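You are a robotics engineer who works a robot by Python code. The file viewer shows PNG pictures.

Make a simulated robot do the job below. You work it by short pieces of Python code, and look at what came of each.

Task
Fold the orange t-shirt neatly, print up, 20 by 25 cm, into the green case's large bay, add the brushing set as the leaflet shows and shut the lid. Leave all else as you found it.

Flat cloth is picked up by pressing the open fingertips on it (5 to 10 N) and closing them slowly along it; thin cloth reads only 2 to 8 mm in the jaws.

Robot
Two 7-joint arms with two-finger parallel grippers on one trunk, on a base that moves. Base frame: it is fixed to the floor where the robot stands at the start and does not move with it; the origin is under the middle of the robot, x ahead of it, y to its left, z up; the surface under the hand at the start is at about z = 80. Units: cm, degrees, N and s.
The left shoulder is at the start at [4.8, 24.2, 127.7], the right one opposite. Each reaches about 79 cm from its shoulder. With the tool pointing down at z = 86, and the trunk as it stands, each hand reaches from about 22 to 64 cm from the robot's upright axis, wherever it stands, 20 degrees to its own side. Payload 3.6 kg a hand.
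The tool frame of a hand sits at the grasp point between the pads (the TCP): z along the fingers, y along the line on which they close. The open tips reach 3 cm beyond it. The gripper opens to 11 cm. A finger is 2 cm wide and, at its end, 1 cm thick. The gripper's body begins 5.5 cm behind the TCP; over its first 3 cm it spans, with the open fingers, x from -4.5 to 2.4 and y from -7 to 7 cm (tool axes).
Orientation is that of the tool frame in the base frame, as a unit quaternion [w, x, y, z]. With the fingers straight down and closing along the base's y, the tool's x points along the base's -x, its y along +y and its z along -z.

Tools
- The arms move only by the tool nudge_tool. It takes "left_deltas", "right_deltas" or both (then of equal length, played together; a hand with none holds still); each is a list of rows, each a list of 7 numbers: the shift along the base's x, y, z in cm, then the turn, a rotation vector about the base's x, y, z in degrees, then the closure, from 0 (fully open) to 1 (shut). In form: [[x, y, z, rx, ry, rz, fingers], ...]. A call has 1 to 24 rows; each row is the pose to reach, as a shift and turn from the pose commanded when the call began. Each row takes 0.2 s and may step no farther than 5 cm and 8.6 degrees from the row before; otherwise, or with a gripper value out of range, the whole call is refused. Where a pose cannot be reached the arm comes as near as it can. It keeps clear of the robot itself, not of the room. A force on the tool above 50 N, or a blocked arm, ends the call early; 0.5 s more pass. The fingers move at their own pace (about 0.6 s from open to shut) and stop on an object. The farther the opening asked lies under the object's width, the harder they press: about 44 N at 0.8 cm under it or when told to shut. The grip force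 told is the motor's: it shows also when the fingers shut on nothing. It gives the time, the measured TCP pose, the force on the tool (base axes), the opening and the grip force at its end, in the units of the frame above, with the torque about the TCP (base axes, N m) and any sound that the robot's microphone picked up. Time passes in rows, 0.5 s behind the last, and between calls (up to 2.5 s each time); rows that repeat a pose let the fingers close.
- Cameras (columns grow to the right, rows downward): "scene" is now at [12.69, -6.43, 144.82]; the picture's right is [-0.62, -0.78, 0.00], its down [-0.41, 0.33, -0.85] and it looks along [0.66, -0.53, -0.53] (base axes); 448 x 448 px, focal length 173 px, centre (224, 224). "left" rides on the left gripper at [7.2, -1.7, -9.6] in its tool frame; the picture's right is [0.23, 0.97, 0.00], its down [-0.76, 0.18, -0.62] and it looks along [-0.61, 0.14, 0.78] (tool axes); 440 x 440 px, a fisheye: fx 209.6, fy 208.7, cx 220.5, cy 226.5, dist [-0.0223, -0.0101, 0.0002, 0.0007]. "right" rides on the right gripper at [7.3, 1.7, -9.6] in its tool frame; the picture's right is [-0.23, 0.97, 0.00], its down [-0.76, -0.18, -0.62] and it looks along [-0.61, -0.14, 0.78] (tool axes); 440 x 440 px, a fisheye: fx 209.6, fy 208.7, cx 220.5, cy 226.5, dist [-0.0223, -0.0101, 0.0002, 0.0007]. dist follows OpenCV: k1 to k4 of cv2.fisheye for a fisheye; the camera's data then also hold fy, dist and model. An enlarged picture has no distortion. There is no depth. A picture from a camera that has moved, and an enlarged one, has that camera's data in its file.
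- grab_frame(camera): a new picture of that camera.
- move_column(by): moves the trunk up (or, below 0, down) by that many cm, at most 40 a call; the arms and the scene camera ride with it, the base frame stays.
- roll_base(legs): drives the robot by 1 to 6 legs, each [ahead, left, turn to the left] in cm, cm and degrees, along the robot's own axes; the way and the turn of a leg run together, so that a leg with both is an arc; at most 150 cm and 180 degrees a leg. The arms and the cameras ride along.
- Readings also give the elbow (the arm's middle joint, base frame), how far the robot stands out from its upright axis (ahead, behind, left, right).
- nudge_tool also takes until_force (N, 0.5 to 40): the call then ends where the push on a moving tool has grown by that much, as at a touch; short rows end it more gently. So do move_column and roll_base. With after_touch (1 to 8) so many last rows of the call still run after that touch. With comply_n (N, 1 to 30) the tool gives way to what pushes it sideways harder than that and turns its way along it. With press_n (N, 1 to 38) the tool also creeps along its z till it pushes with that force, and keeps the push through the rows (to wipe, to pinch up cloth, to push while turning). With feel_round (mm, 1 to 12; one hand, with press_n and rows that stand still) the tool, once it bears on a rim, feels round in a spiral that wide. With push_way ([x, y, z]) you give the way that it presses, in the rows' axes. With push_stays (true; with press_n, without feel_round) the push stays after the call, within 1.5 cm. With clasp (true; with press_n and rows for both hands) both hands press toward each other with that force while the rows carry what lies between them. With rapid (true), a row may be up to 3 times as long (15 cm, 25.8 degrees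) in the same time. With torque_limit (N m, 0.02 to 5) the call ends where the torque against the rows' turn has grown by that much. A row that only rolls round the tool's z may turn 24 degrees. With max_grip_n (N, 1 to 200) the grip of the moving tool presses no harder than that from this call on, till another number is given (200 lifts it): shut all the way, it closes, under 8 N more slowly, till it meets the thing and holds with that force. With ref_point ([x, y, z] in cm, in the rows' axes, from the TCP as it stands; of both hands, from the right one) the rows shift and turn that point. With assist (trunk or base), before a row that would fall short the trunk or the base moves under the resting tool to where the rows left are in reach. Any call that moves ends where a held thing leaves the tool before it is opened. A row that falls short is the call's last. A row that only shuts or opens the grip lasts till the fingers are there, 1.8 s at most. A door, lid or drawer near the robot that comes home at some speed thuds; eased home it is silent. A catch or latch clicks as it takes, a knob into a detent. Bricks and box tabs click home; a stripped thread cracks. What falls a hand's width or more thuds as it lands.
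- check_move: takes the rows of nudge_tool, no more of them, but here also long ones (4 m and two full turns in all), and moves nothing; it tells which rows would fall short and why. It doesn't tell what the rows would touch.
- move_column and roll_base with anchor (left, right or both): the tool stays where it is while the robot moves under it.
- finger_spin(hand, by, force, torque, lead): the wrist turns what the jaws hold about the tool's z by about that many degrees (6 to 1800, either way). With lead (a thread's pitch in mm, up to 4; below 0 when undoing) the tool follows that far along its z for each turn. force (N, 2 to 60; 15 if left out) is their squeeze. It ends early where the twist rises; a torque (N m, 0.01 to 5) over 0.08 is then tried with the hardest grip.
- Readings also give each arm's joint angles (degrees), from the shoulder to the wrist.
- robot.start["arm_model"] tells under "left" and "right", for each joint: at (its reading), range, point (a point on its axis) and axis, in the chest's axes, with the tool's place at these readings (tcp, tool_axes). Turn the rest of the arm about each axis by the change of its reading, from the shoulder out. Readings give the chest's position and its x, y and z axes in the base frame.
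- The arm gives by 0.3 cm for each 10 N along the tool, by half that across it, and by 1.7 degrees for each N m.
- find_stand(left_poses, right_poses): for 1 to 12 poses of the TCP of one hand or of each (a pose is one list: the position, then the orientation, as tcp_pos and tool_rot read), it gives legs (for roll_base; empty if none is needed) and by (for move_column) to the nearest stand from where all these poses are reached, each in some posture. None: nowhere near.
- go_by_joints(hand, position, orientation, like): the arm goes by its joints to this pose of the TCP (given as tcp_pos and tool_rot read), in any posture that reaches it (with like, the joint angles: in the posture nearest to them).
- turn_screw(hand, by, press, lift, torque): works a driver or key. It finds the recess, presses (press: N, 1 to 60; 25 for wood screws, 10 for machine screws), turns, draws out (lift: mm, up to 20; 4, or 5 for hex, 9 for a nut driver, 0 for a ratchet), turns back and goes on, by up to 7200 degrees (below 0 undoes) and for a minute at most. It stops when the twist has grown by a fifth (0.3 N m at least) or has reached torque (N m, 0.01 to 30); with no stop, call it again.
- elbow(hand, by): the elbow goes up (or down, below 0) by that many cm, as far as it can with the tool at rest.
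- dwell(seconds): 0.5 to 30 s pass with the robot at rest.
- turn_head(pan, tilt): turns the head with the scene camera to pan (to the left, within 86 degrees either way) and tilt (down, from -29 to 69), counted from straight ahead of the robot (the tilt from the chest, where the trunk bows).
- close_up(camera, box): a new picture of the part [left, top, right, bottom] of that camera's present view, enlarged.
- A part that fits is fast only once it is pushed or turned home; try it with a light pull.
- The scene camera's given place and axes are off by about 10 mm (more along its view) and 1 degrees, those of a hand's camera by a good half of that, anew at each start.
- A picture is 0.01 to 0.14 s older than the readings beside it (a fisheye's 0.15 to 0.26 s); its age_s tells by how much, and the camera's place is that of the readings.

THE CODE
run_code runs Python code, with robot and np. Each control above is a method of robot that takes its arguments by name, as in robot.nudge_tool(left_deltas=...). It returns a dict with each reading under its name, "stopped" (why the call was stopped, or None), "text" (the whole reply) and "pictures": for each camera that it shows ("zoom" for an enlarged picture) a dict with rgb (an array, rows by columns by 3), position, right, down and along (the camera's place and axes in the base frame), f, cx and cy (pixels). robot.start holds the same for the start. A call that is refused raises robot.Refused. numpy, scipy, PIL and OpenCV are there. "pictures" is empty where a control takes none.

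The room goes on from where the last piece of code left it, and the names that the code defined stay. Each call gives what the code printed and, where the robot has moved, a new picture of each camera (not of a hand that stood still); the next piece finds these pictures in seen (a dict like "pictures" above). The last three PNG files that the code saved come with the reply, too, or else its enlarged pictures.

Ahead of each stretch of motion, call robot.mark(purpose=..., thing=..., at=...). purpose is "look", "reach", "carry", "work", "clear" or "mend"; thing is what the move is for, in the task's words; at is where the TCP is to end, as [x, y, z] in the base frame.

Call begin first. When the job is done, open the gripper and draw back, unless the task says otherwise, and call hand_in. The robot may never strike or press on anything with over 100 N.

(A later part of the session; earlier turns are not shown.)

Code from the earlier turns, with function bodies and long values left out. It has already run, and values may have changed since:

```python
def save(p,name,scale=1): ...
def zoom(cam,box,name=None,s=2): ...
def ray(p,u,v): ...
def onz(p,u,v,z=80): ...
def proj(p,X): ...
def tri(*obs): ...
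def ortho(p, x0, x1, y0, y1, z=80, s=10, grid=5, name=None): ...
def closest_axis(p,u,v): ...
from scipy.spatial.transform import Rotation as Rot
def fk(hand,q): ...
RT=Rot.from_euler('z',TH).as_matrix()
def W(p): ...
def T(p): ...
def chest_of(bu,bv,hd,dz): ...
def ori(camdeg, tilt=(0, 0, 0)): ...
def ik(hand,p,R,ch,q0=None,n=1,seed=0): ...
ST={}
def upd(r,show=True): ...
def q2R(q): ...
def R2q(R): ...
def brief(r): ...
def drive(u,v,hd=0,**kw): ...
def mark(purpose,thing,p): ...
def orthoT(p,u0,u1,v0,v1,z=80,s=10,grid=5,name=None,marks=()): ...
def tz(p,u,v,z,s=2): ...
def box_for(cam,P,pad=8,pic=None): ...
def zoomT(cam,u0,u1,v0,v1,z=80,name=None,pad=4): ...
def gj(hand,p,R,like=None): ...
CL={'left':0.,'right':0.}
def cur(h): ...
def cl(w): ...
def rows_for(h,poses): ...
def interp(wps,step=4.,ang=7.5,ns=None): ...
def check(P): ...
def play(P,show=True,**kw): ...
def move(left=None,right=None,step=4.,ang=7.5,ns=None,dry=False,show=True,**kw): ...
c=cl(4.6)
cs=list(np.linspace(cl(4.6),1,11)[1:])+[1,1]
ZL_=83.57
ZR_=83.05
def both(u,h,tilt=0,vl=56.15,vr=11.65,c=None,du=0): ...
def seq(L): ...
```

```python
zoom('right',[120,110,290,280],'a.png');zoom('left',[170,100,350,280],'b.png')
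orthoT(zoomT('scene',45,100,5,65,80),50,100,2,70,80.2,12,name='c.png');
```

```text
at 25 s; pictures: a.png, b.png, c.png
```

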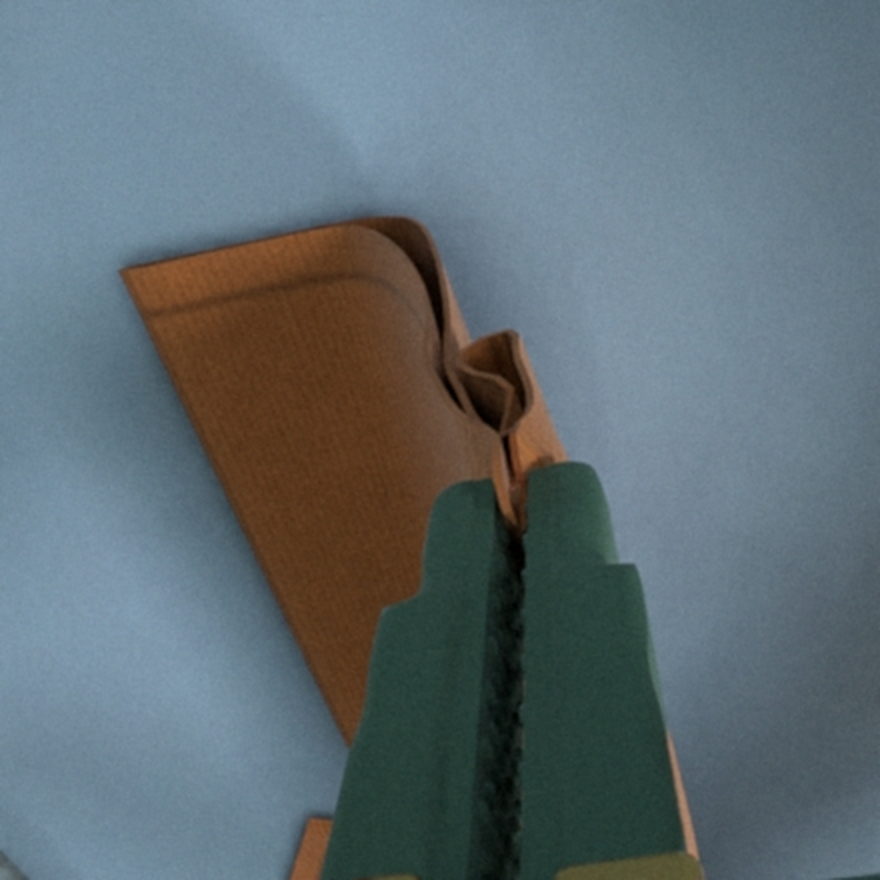

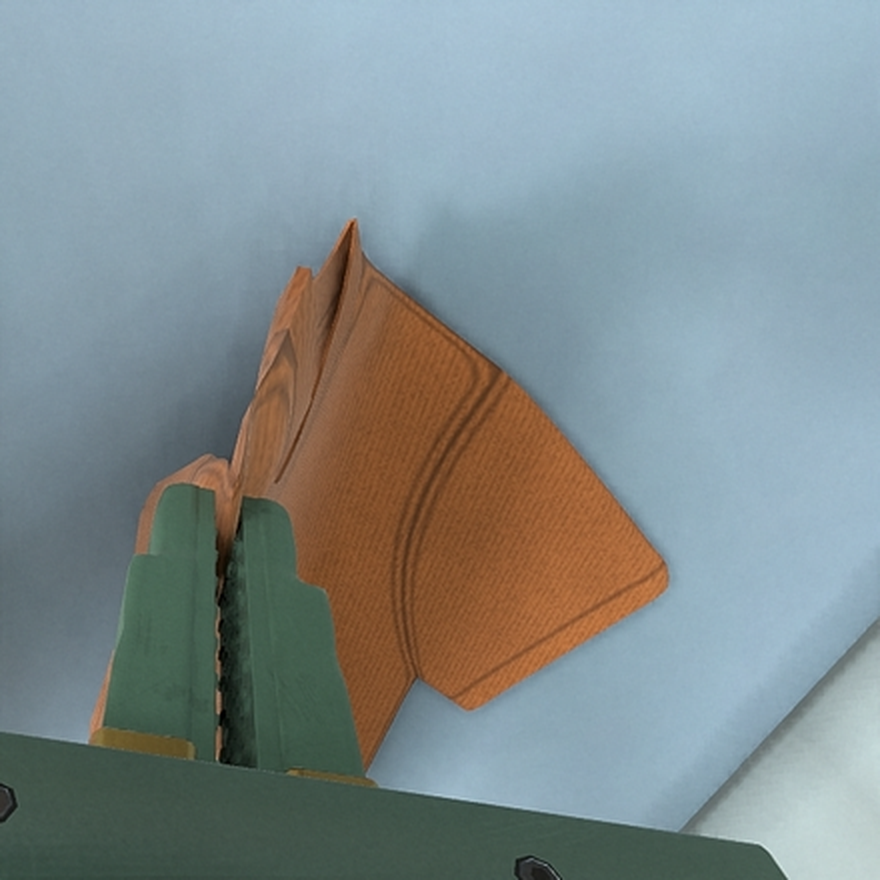

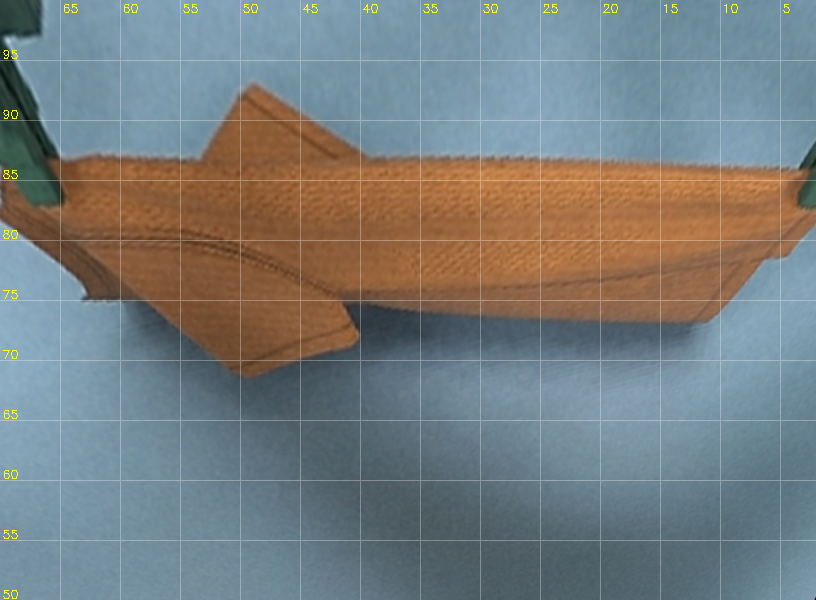

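```python
def bt(u,h,tilt,**k): return both(u,h-3+3*np.cos(np.radians(tilt)),tilt,**k)
L=[bt(66.5,15.5,-3),bt(62,12,-13),bt(57.5,8.5,-23),bt(53,5.4,-32),bt(49.5,3.2,-37),bt(47,1.6,-38)]
move(**seq(L),step=1.6,dry=True)
mark('work','fold the near side of the t-shirt under',[47,11.6,84])
r=move(**seq(L),step=1.6)
zoom('right',[100,110,300,310],'a.png');zoom('left',[150,100,350,300],'b.png');
```

```text
CHECK 19 rows: left hand would fall short: row 14, 15, 16, 17, 18, 19 (row 14: joint 4 at its end (1 is at the shoulder); short by 1.3 cm and 2.0 degrees; the last pose is in reach with the trunk moved by 5.0 cm; with assist the robot looks for a place from which the rows are in reach)
right hand would fall short: row 15, 16, 17, 18, 19 (row 15: joint 4 at its end (1 is at the shoulder); short by 1.5 cm and 2.0 degrees; the last pose is in reach with the trunk moved by 5.0 cm; with assist the robot looks for a place from which the rows are in reach)
t 28.6 stopped: None
  left T [54.11, 56.2, 89.15] z [0.5, 0.0, -0.87] x [-0.0, 1.0, 0.0] F [-0.7, -0.5, 0.5] w 0.36 g 44.0 q [45.0, 61.0, -71.0, 144.0, 57.0, -104.0, 21.0] el [36.0, 84.0, 106.0]
  right T [53.08, 11.66, 87.86] z [0.53, -0.0, -0.85] x [0.0, -1.0, 0.0] F [-0.2, 0.6, -0.1] w 0.32 g 44.0 q [42.0, 60.0, -73.0, 144.0, 50.0, -103.0, 21.0] el [35.0, -16.0, 105.0]
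  > left hand out of reach, approached as far as the arm can: row 14 (row 14: joint 4 at its end (1 is at the shoulder); short by 1.3 cm and 2.0 degrees)
  > left joints allow a turn about the tool's z of: [220.0, -210.0]
  > right joints allow a turn about the tool's z of: [0.0, 0.0]
  base [17.8 33.9] -0.5 chest z 119.83
at 29 s; pictures: scene, right, left, a.png, b.png
```

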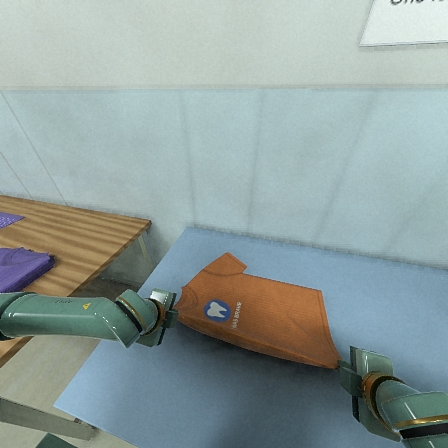

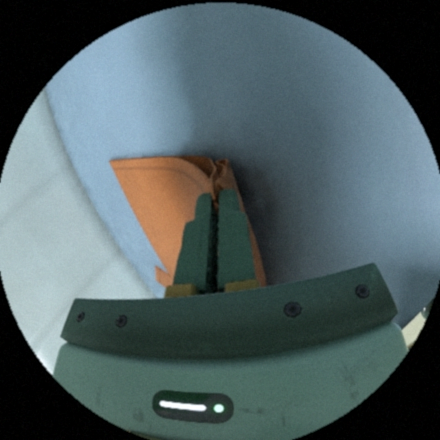

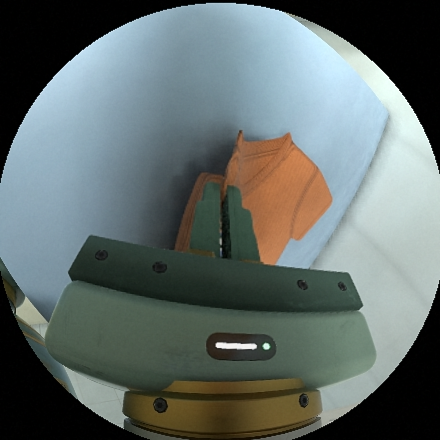

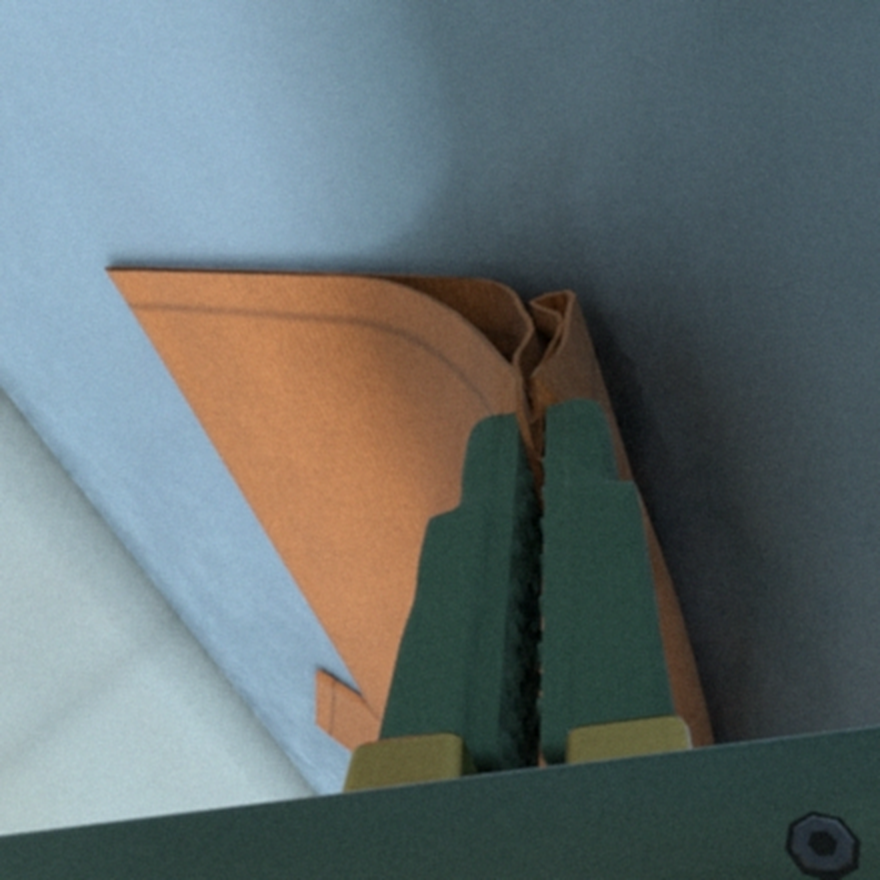

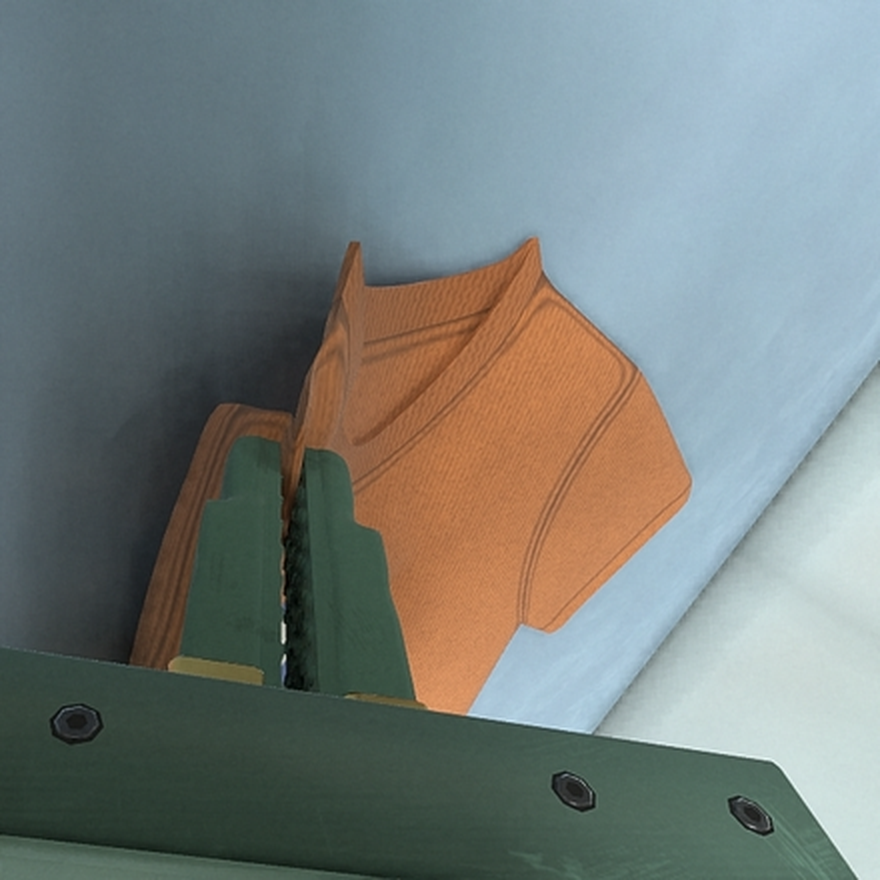

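```python
def chnow(): return T(ST['chest position']),RT.T@np.array(ST['chest axes']).T
def ikq(h,p,R,ch=None,q0=None):
    e,q,el,m=ik(h,p,R,ch or chnow(),q0=q0 if q0 is not None else ST[h+'_joint angles'])[0]
    return round(float(e),2),q.round().tolist(),el.round().tolist()
for u,t in[(47,-38),(47,-25),(49,-25),(50,-30),(51,-30),(52,-35),(48,-20)]:
    a,b=bt(u,1.6,t)
    print(u,t,ikq('left',*a[:2]),ikq('left',*a[:2],ch=chest_of(17.8,33.9,-.5,-3)))
for u,t in[(68,25),(68,35),(70,25),(70,30),(72,25)]:
    a,b=bt(u,1.6,t)
    print(u,t,ikq('left',*a[:2],q0=[70,40,-70,60,120,-100,0]),ikq('left',*a[:2],q0=[70,40,-70,60,120,-100,0],ch=chest_of(17.8,33.9,-.5,-3)))
zoomT('scene',48,75,8,62,82,'a.png');
```

```text
47 -38 (1.45, [-15.0, 45.0, -34.0, 144.0, 13.0, -89.0, -7.0], [18.0, 79.0, 97.0]) (0.0, [29.0, 60.0, -87.0, 135.0, 15.0, -91.0, 29.0], [30.0, 83.0, 108.0])
47 -25 (1.58, [-5.0, 42.0, -31.0, 144.0, 46.0, -112.0, -3.0], [22.0, 78.0, 96.0]) (0.0, [32.0, 60.0, -81.0, 136.0, 39.0, -92.0, 21.0], [32.0, 83.0, 109.0])
49 -25 (0.32, [8.0, 52.0, -42.0, 144.0, 49.0, -109.0, 7.0], [27.0, 81.0, 99.0]) (0.0, [34.0, 59.0, -80.0, 133.0, 41.0, -91.0, 18.0], [33.0, 83.0, 109.0])
50 -30 (0.0, [37.0, 62.0, -77.0, 144.0, 41.0, -99.0, 23.0], [34.0, 84.0, 105.0]) (0.0, [34.0, 58.0, -81.0, 132.0, 34.0, -89.0, 20.0], [32.0, 83.0, 109.0])
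51 -30 (0.0, [38.0, 62.0, -76.0, 143.0, 42.0, -99.0, 22.0], [34.0, 84.0, 105.0]) (0.0, [35.0, 58.0, -80.0, 131.0, 35.0, -88.0, 18.0], [33.0, 83.0, 108.0])
52 -35 (0.0, [37.0, 61.0, -78.0, 142.0, 34.0, -96.0, 23.0], [34.0, 84.0, 105.0]) (0.0, [34.0, 57.0, -82.0, 130.0, 27.0, -86.0, 20.0], [33.0, 83.0, 108.0])
48 -20 (0.45, [12.0, 53.0, -44.0, 144.0, 59.0, -113.0, 11.0], [28.0, 81.0, 99.0]) (0.0, [35.0, 59.0, -79.0, 134.0, 49.0, -93.0, 17.0], [33.0, 83.0, 109.0])
68 25 (0.0, [74.0, 28.0, -80.0, 63.0, 129.0, -124.0, -12.0], [51.0, 70.0, 108.0]) (0.0, [67.0, 18.0, -77.0, 42.0, 120.0, -119.0, -26.0], [50.0, 65.0, 111.0])
68 35 (0.0, [75.0, 20.0, -81.0, 46.0, 141.0, -136.0, -12.0], [53.0, 66.0, 108.0]) (0.9, [71.0, 4.0, -87.0, 11.0, 132.0, -124.0, -39.0], [51.0, 57.0, 112.0])
70 25 (0.0, [75.0, 24.0, -78.0, 54.0, 128.0, -126.0, -15.0], [52.0, 68.0, 108.0]) (0.0, [70.0, 9.0, -75.0, 23.0, 116.0, -118.0, -37.0], [51.0, 60.0, 112.0])
70 30 (0.0, [75.0, 20.0, -78.0, 45.0, 133.0, -132.0, -16.0], [53.0, 65.0, 108.0]) (1.01, [72.0, 4.0, -88.0, 11.0, 129.0, -118.0, -43.0], [51.0, 57.0, 113.0])
72 25 (0.0, [75.0, 19.0, -76.0, 43.0, 126.0, -127.0, -21.0], [53.0, 65.0, 109.0]) (1.12, [73.0, 4.0, -85.0, 11.0, 122.0, -112.0, -46.0], [52.0, 57.0, 113.0])
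at 32 s; pictures: a.png
```

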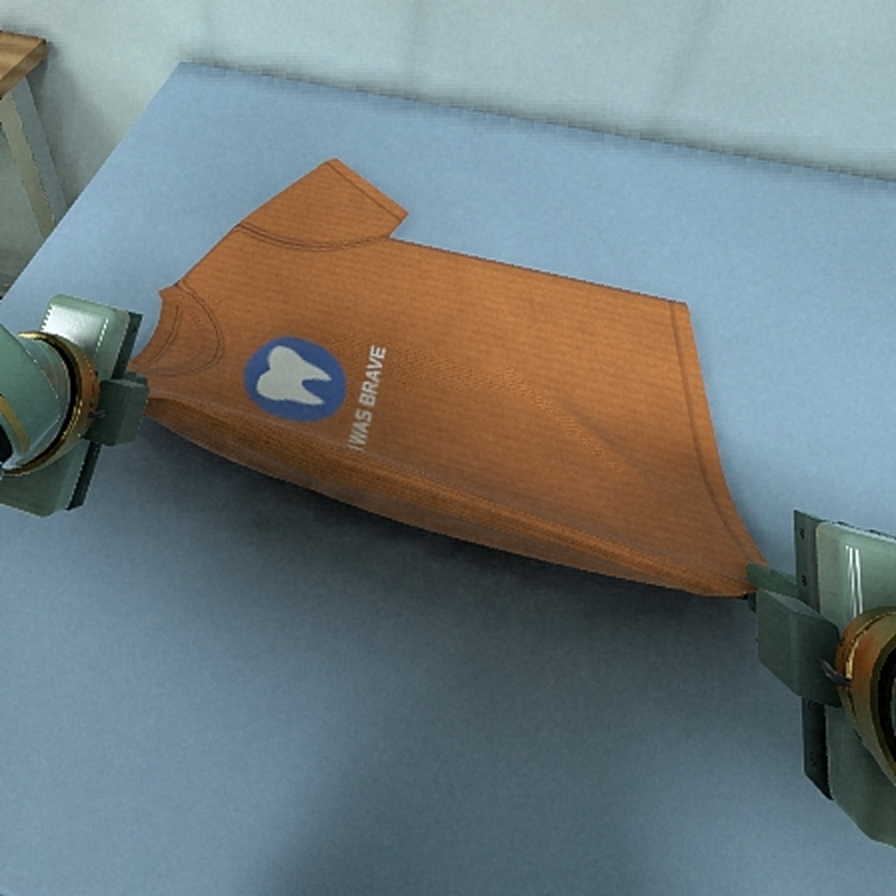

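```python
def ok(r):
    t=r['text']; return 'short' not in t and 'refus' not in t
def cmove(**k):
    kk={a:b for a,b in k.items() if a in('left','right','step','ang','ns')}
    if not ok(move(dry=True,**kk)): raise RuntimeError('would fall short')
    return move(**k)
mark('work','fold the near side of the t-shirt under',[45.5,11.6,84])
upd(robot.move_column(by=5,anchor='both'))
L=[bt(51.5,4.6,-35),bt(48.5,3.0,-38),bt(45.5,1.7,-38)]
r=cmove(**seq(L),step=1.2)
zoom('right',[100,110,300,310],'a.png');zoom('left',[150,100,350,300],'b.png');zoomT('scene',43,75,8,62,81,'c.png');
```

```text
t 32.4 stopped: None
  left T [54.12, 56.2, 89.16] z [0.5, 0.0, -0.87] x [-0.0, 1.0, 0.0] F [-0.6, -0.4, 0.5] w 0.36 g 43.9 q [45.0, 61.0, -71.0, 144.0, 57.0, -104.0, 21.0] el [36.0, 84.0, 106.0]
  right T [53.1, 11.66, 87.87] z [0.53, -0.0, -0.85] x [0.0, -1.0, 0.0] F [-0.2, 0.6, 0.0] w 0.32 g 43.8 q [42.0, 60.0, -73.0, 144.0, 50.0, -103.0, 21.0] el [35.0, -16.0, 105.0]
  > right hand out of reach, approached as far as the arm can: row 1
  base [17.8 33.9] -0.5 chest z 119.83
CHECK 9 rows: left hand would fall short: row 1, 2, 3, 4, 5, 6, 7, 8, 9 (row 1: joint 4 at its end (1 is at the shoulder); short by 0.9 cm and 2.0 degrees; the last pose is in reach with the trunk moved by 5.0 cm; with assist the robot looks for a place from which the rows are in reach)
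right hand would fall short: row 1, 2, 3, 4, 5, 6, 7, 8, 9 (row 1: joint 4 at its end (1 is at the shoulder); short by 0.4 cm and 1.0 degrees; the last pose is in reach with the trunk moved by 5.0 cm; with assist the robot looks for a place from which the rows are in reach)
Traceback (most recent call last):
  File "code21", line 10, in <module>
    r=cmove(**seq(L),step=1.2)
  File "code21", line 5, in cmove
    if not ok(move(dry=True,**kk)): raise RuntimeError('would fall short')
                                    ^^^^^^^^^^^^^^^^^^^^^^^^^^^^^^^^^^^^^^
RuntimeError: would fall short
at 32 s; pictures: scene
```

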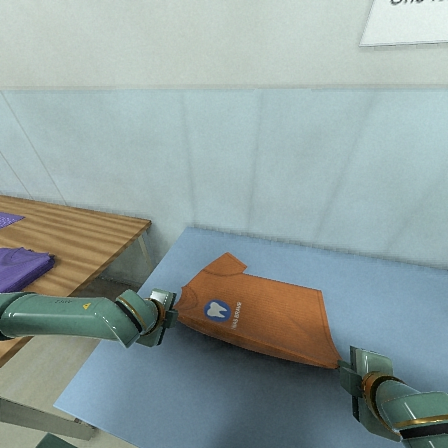

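```python
mark('work','fold the near side of the t-shirt under',[46,11.6,84])
r=cmove(**seq([bt(53.0,4.5,-27)]),step=1.2,ns=[2])
upd(robot.roll_base(legs=[[-4.5,0,0]]))
zoomT('scene',43,75,8,62,81,'c.png');
```

```text
CHECK 2 rows: every row is in reach
t 33.1 stopped: None
  left T [52.96, 56.18, 87.7] z [0.46, 0.0, -0.89] x [-0.01, 1.0, -0.0] F [-0.7, -0.3, 0.4] w 0.36 g 44.1 q [44.0, 61.0, -72.0, 143.0, 57.0, -103.0, 21.0] el [36.0, 84.0, 106.0]
  right T [53.04, 11.7, 87.25] z [0.46, 0.0, -0.89] x [-0.0, -1.0, -0.0] F [-0.1, 0.3, 0.0] w 0.32 g 43.8 q [43.0, 59.0, -72.0, 142.0, 56.0, -104.0, 21.0] el [36.0, -16.0, 105.0]
  > left joints allow a turn about the tool's z of: [200.0, -210.0]
  > right joints allow a turn about the tool's z of: [210.0, -220.0]
  base [17.8 33.9] -0.5 chest z 119.83
t 34.6 stopped: None
  left T [48.45, 56.2, 87.69] z [0.46, 0.0, -0.89] x [-0.01, 1.0, -0.0] F [-0.8, -0.4, 0.5] w 0.36 g 44.1 q [44.0, 61.0, -72.0, 143.0, 57.0, -103.0, 21.0] el [31.0, 84.0, 106.0]
  right T [48.53, 11.72, 87.24] z [0.46, 0.0, -0.89] x [-0.0, -1.0, -0.0] F [-0.1, 0.4, -0.2] w 0.32 g 44.0 q [43.0, 59.0, -72.0, 142.0, 56.0, -104.0, 21.0] el [31.0, -16.0, 105.0]
  base [13.2 33.7] -0.3 chest z 119.83
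at 35 s; pictures: scene, right, left, c.png
```

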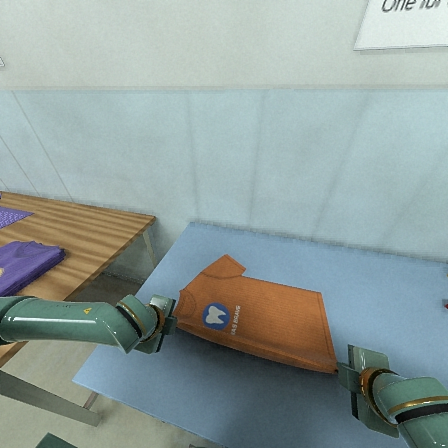

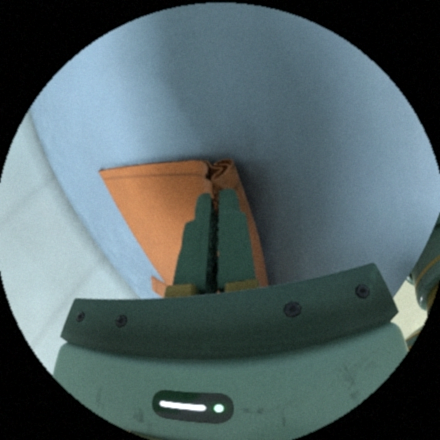

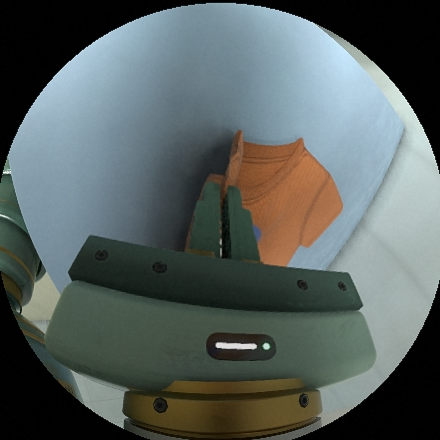

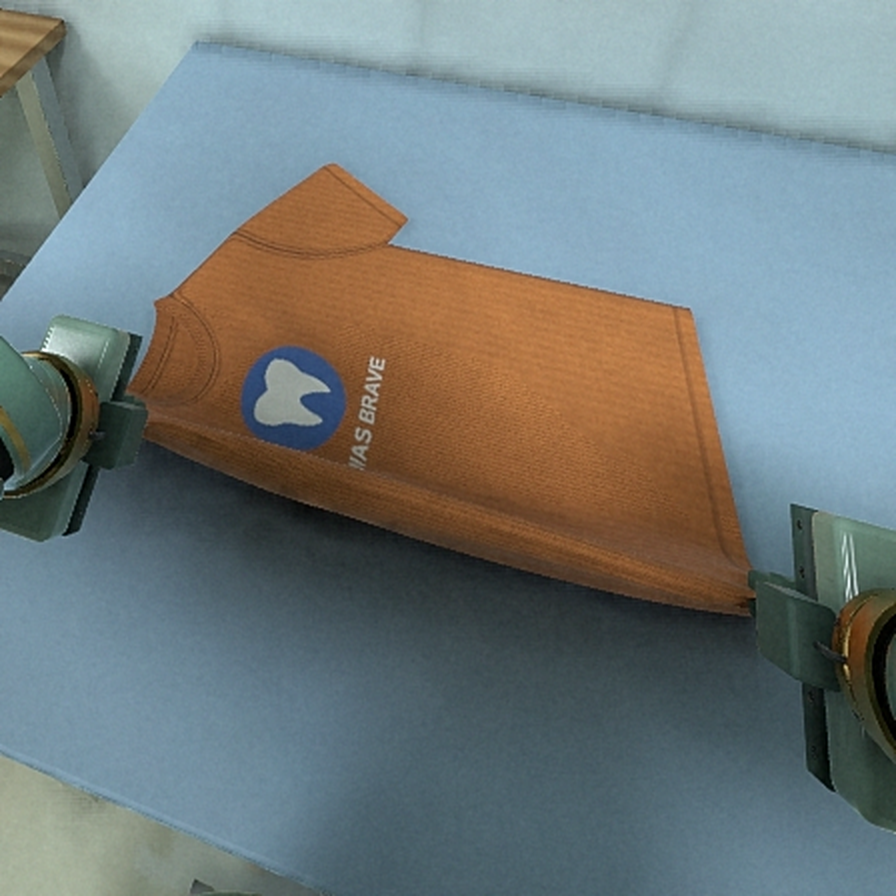

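```python
zoom('right',[150,120,290,260],'a.png');zoom('left',[160,110,300,250],'b.png')
orthoT(zoomT('scene',40,90,5,65,80),35,95,2,70,80.2,12,name='c.png');
```

```text
at 35 s; pictures: a.png, b.png, c.png
```

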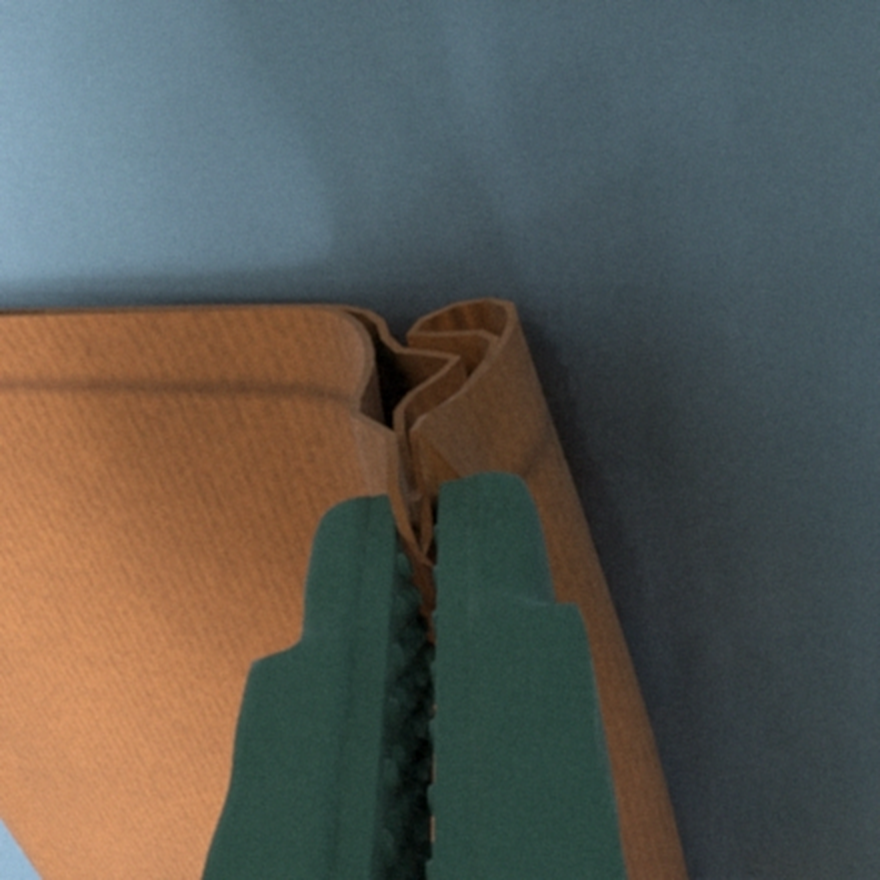

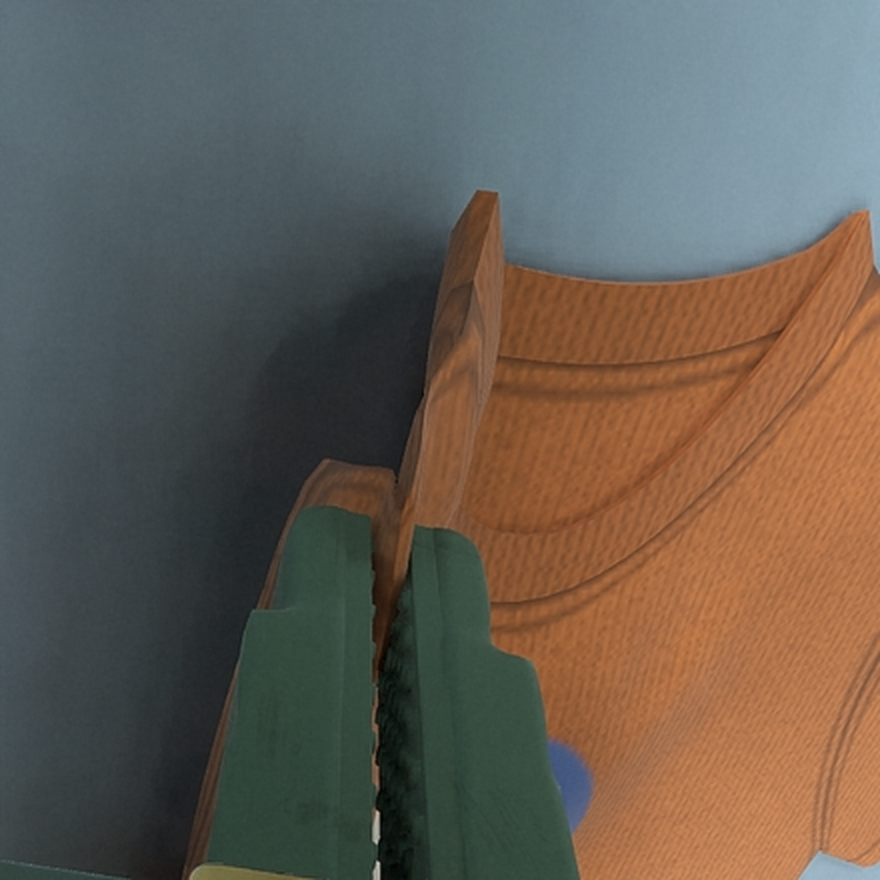

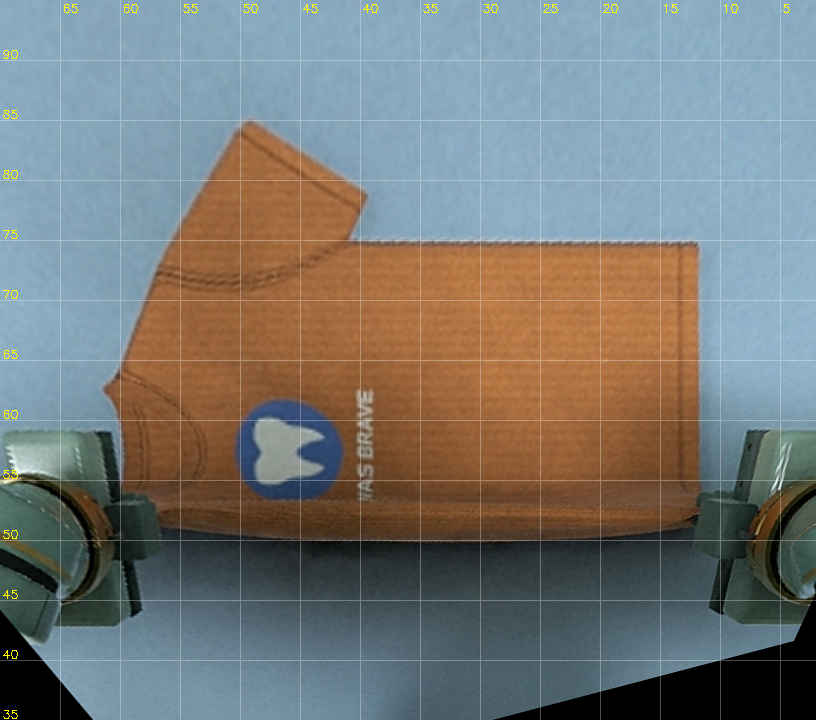

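```python
r=cmove(**seq([bt(47.0,2.8,-29),bt(45.8,1.3,-30)]),step=0.8)
zoom('right',[150,120,290,260],'a.png');zoom('left',[160,110,300,250],'b.png')
zoomT('scene',43,75,8,62,81,'c.png');
```

```text
CHECK 6 rows: every row is in reach
t 36.2 stopped: None
  left T [45.74, 56.11, 84.49] z [0.5, -0.0, -0.87] x [0.0, 1.0, 0.0] F [-0.6, -0.3, 0.7] w 0.36 g 44.0 q [36.0, 62.0, -76.0, 143.0, 41.0, -99.0, 22.0] el [29.0, 84.0, 105.0]
  right T [45.75, 11.67, 84.01] z [0.5, -0.0, -0.87] x [-0.0, -1.0, -0.0] F [-0.1, 0.3, 0.1] w 0.32 g 43.8 q [36.0, 60.0, -76.0, 142.0, 40.0, -99.0, 22.0] el [29.0, -16.0, 104.0]
  > left joints allow a turn about the tool's z of: [230.0, -220.0]
  > right joints allow a turn about the tool's z of: [230.0, -230.0]
  base [13.2 33.7] -0.3 chest z 119.85
at 36 s; pictures: scene, right, left, a.png, b.png, c.png
```

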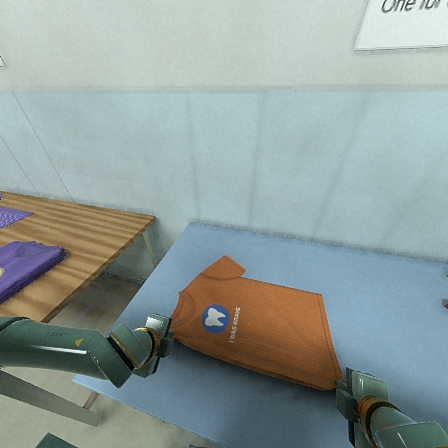

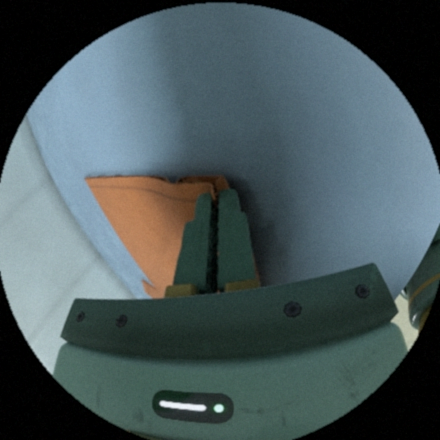

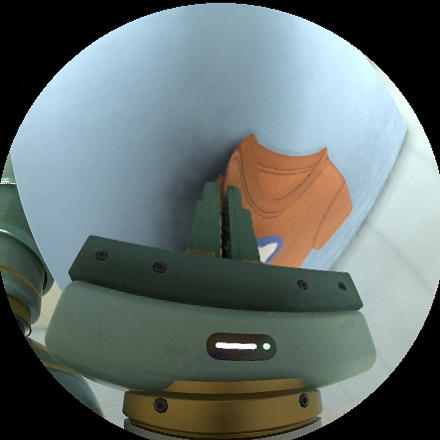

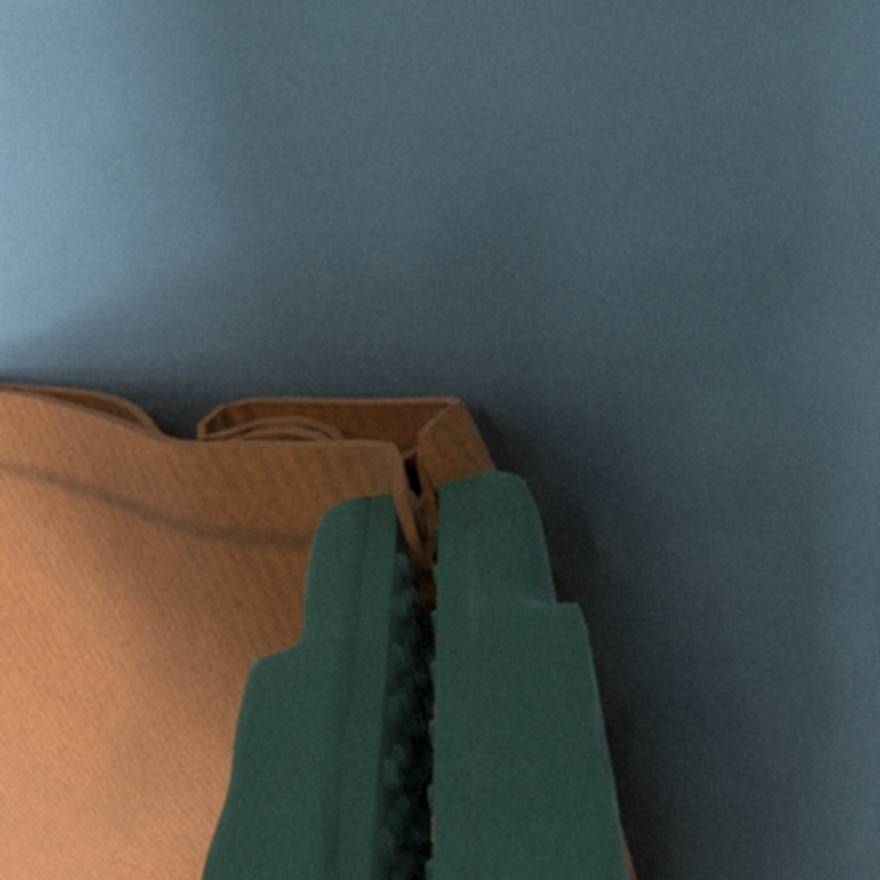

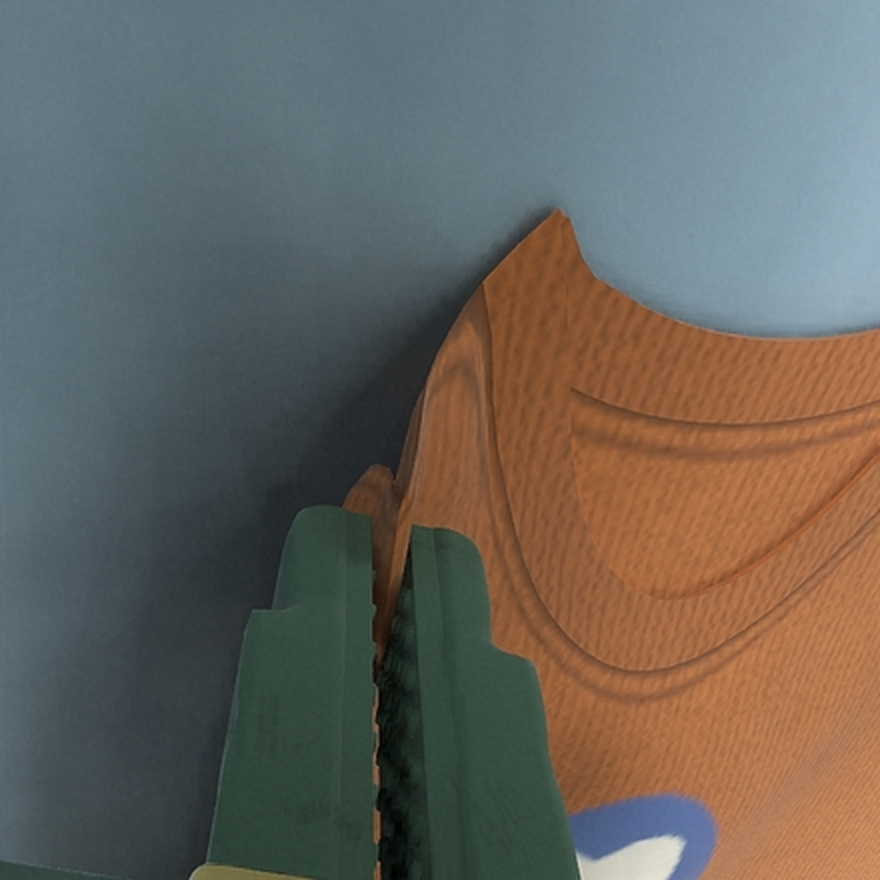

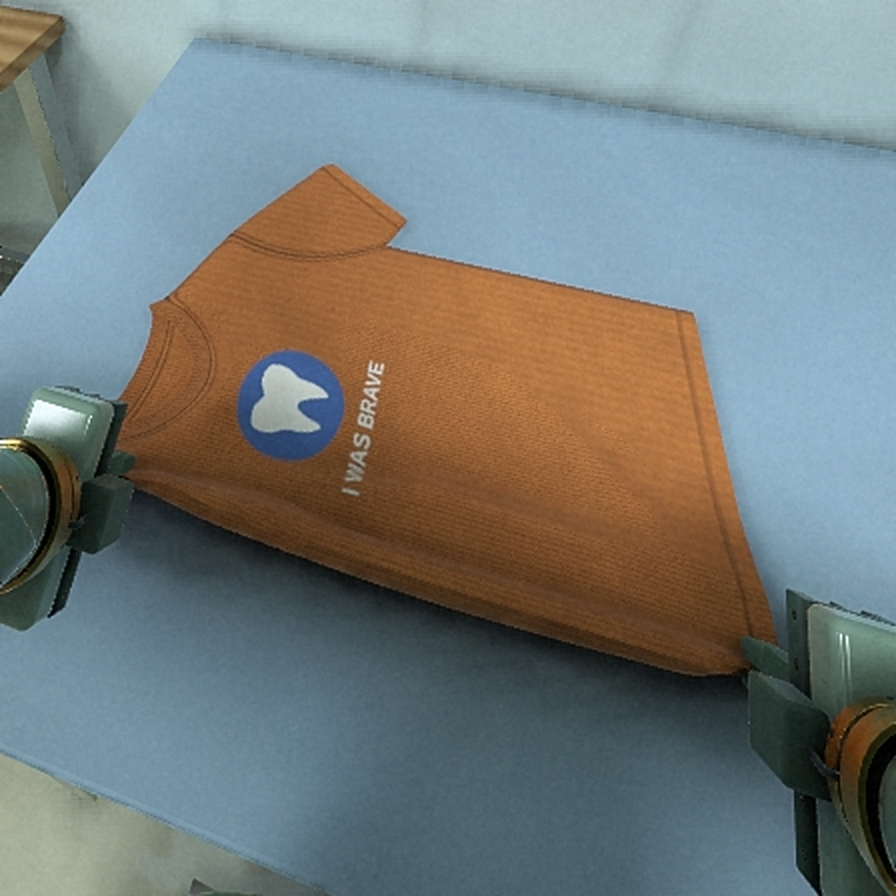

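```python
mark('clear','orange t-shirt',[52,11.6,93])
L=[bt(45.8,1.4,-30,c=cl(2.0)),bt(45.2,2.3,-18),bt(46,5,-8),bt(52,9,0,c=cl(4.6))]
r=cmove(**seq(L),ns=[3,3,2,3])
B1=zoomT('scene',40,90,5,65,80,'a.png')
orthoT(B1,35,95,2,70,80.3,12,name='c.png');
```

```text
CHECK 11 rows: every row is in reach
t 39.0 stopped: None
  left T [51.99, 56.17, 92.63] z [0.0, 0.0, -1.0] x [0.0, 1.0, 0.0] F [0.0, 0.2, 0.3] w 4.58 g 0.0 q [65.0, 54.0, -68.0, 126.0, 112.0, -119.0, 17.0] el [38.0, 82.0, 110.0]
  right T [51.97, 11.63, 92.02] z [0.0, -0.0, -1.0] x [0.0, -1.0, 0.0] F [0.0, 0.3, 0.3] w 4.62 g 0.1 q [65.0, 53.0, -68.0, 125.0, 110.0, -119.0, 17.0] el [38.0, -14.0, 109.0]
  > left joints allow a turn about the tool's z of: [210.0, -160.0]
  > right joints allow a turn about the tool's z of: [160.0, -210.0]
  base [13.2 33.7] -0.3 chest z 119.85
at 39 s; pictures: scene, right, left, a.png, c.png
```

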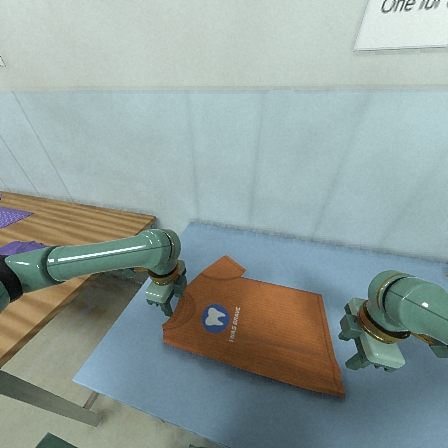

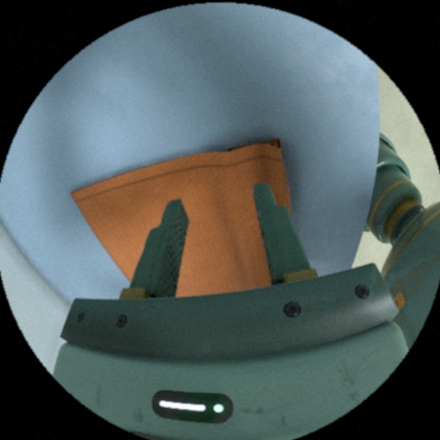

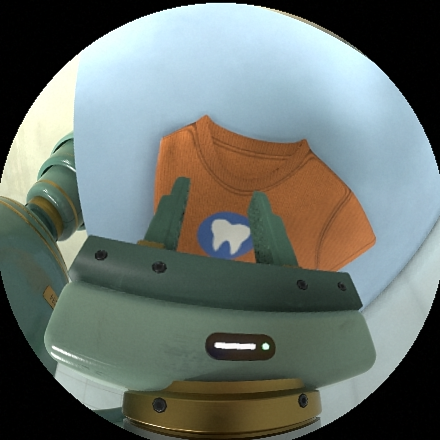

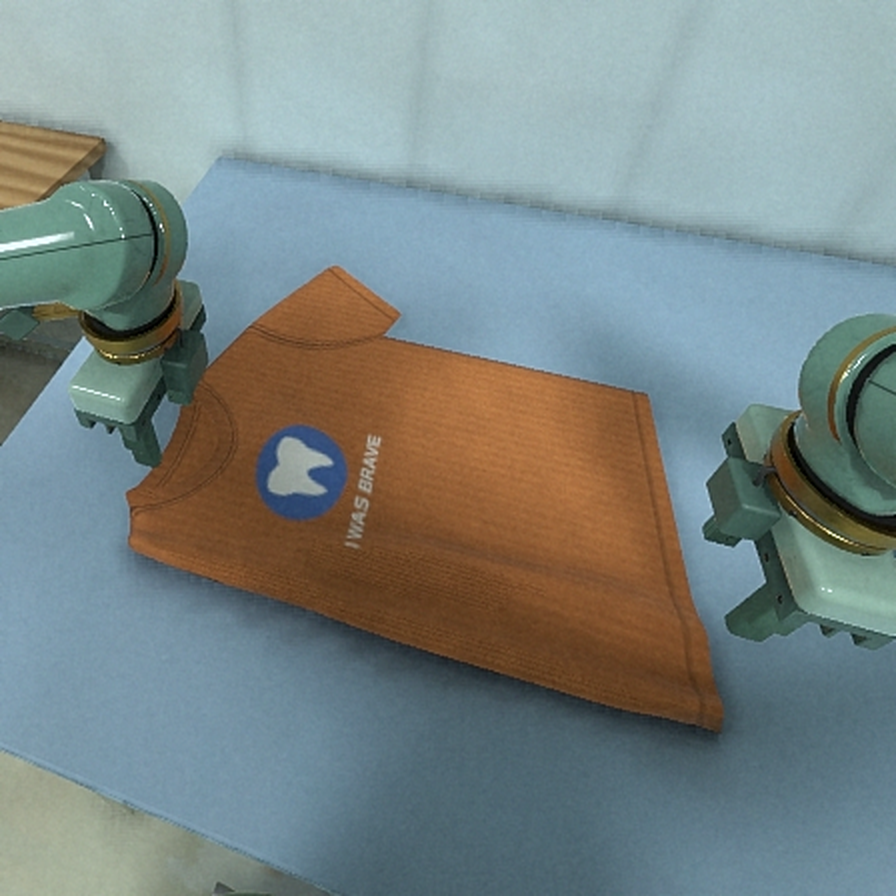

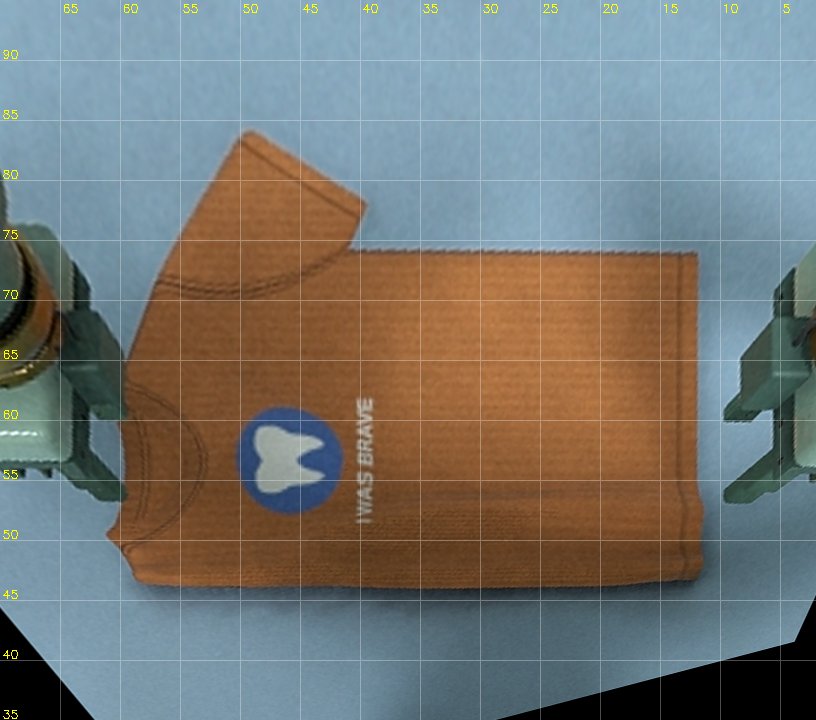

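```python
orthoT(seen['left'],36,90,40,70,80.5,15,name='a.png');orthoT(seen['right'],36,90,0,30,80.2,15,name='b.png')
zoom('right',[190,110,310,230],'c.png');
```

```text
at 39 s; pictures: a.png, b.png, c.png
```

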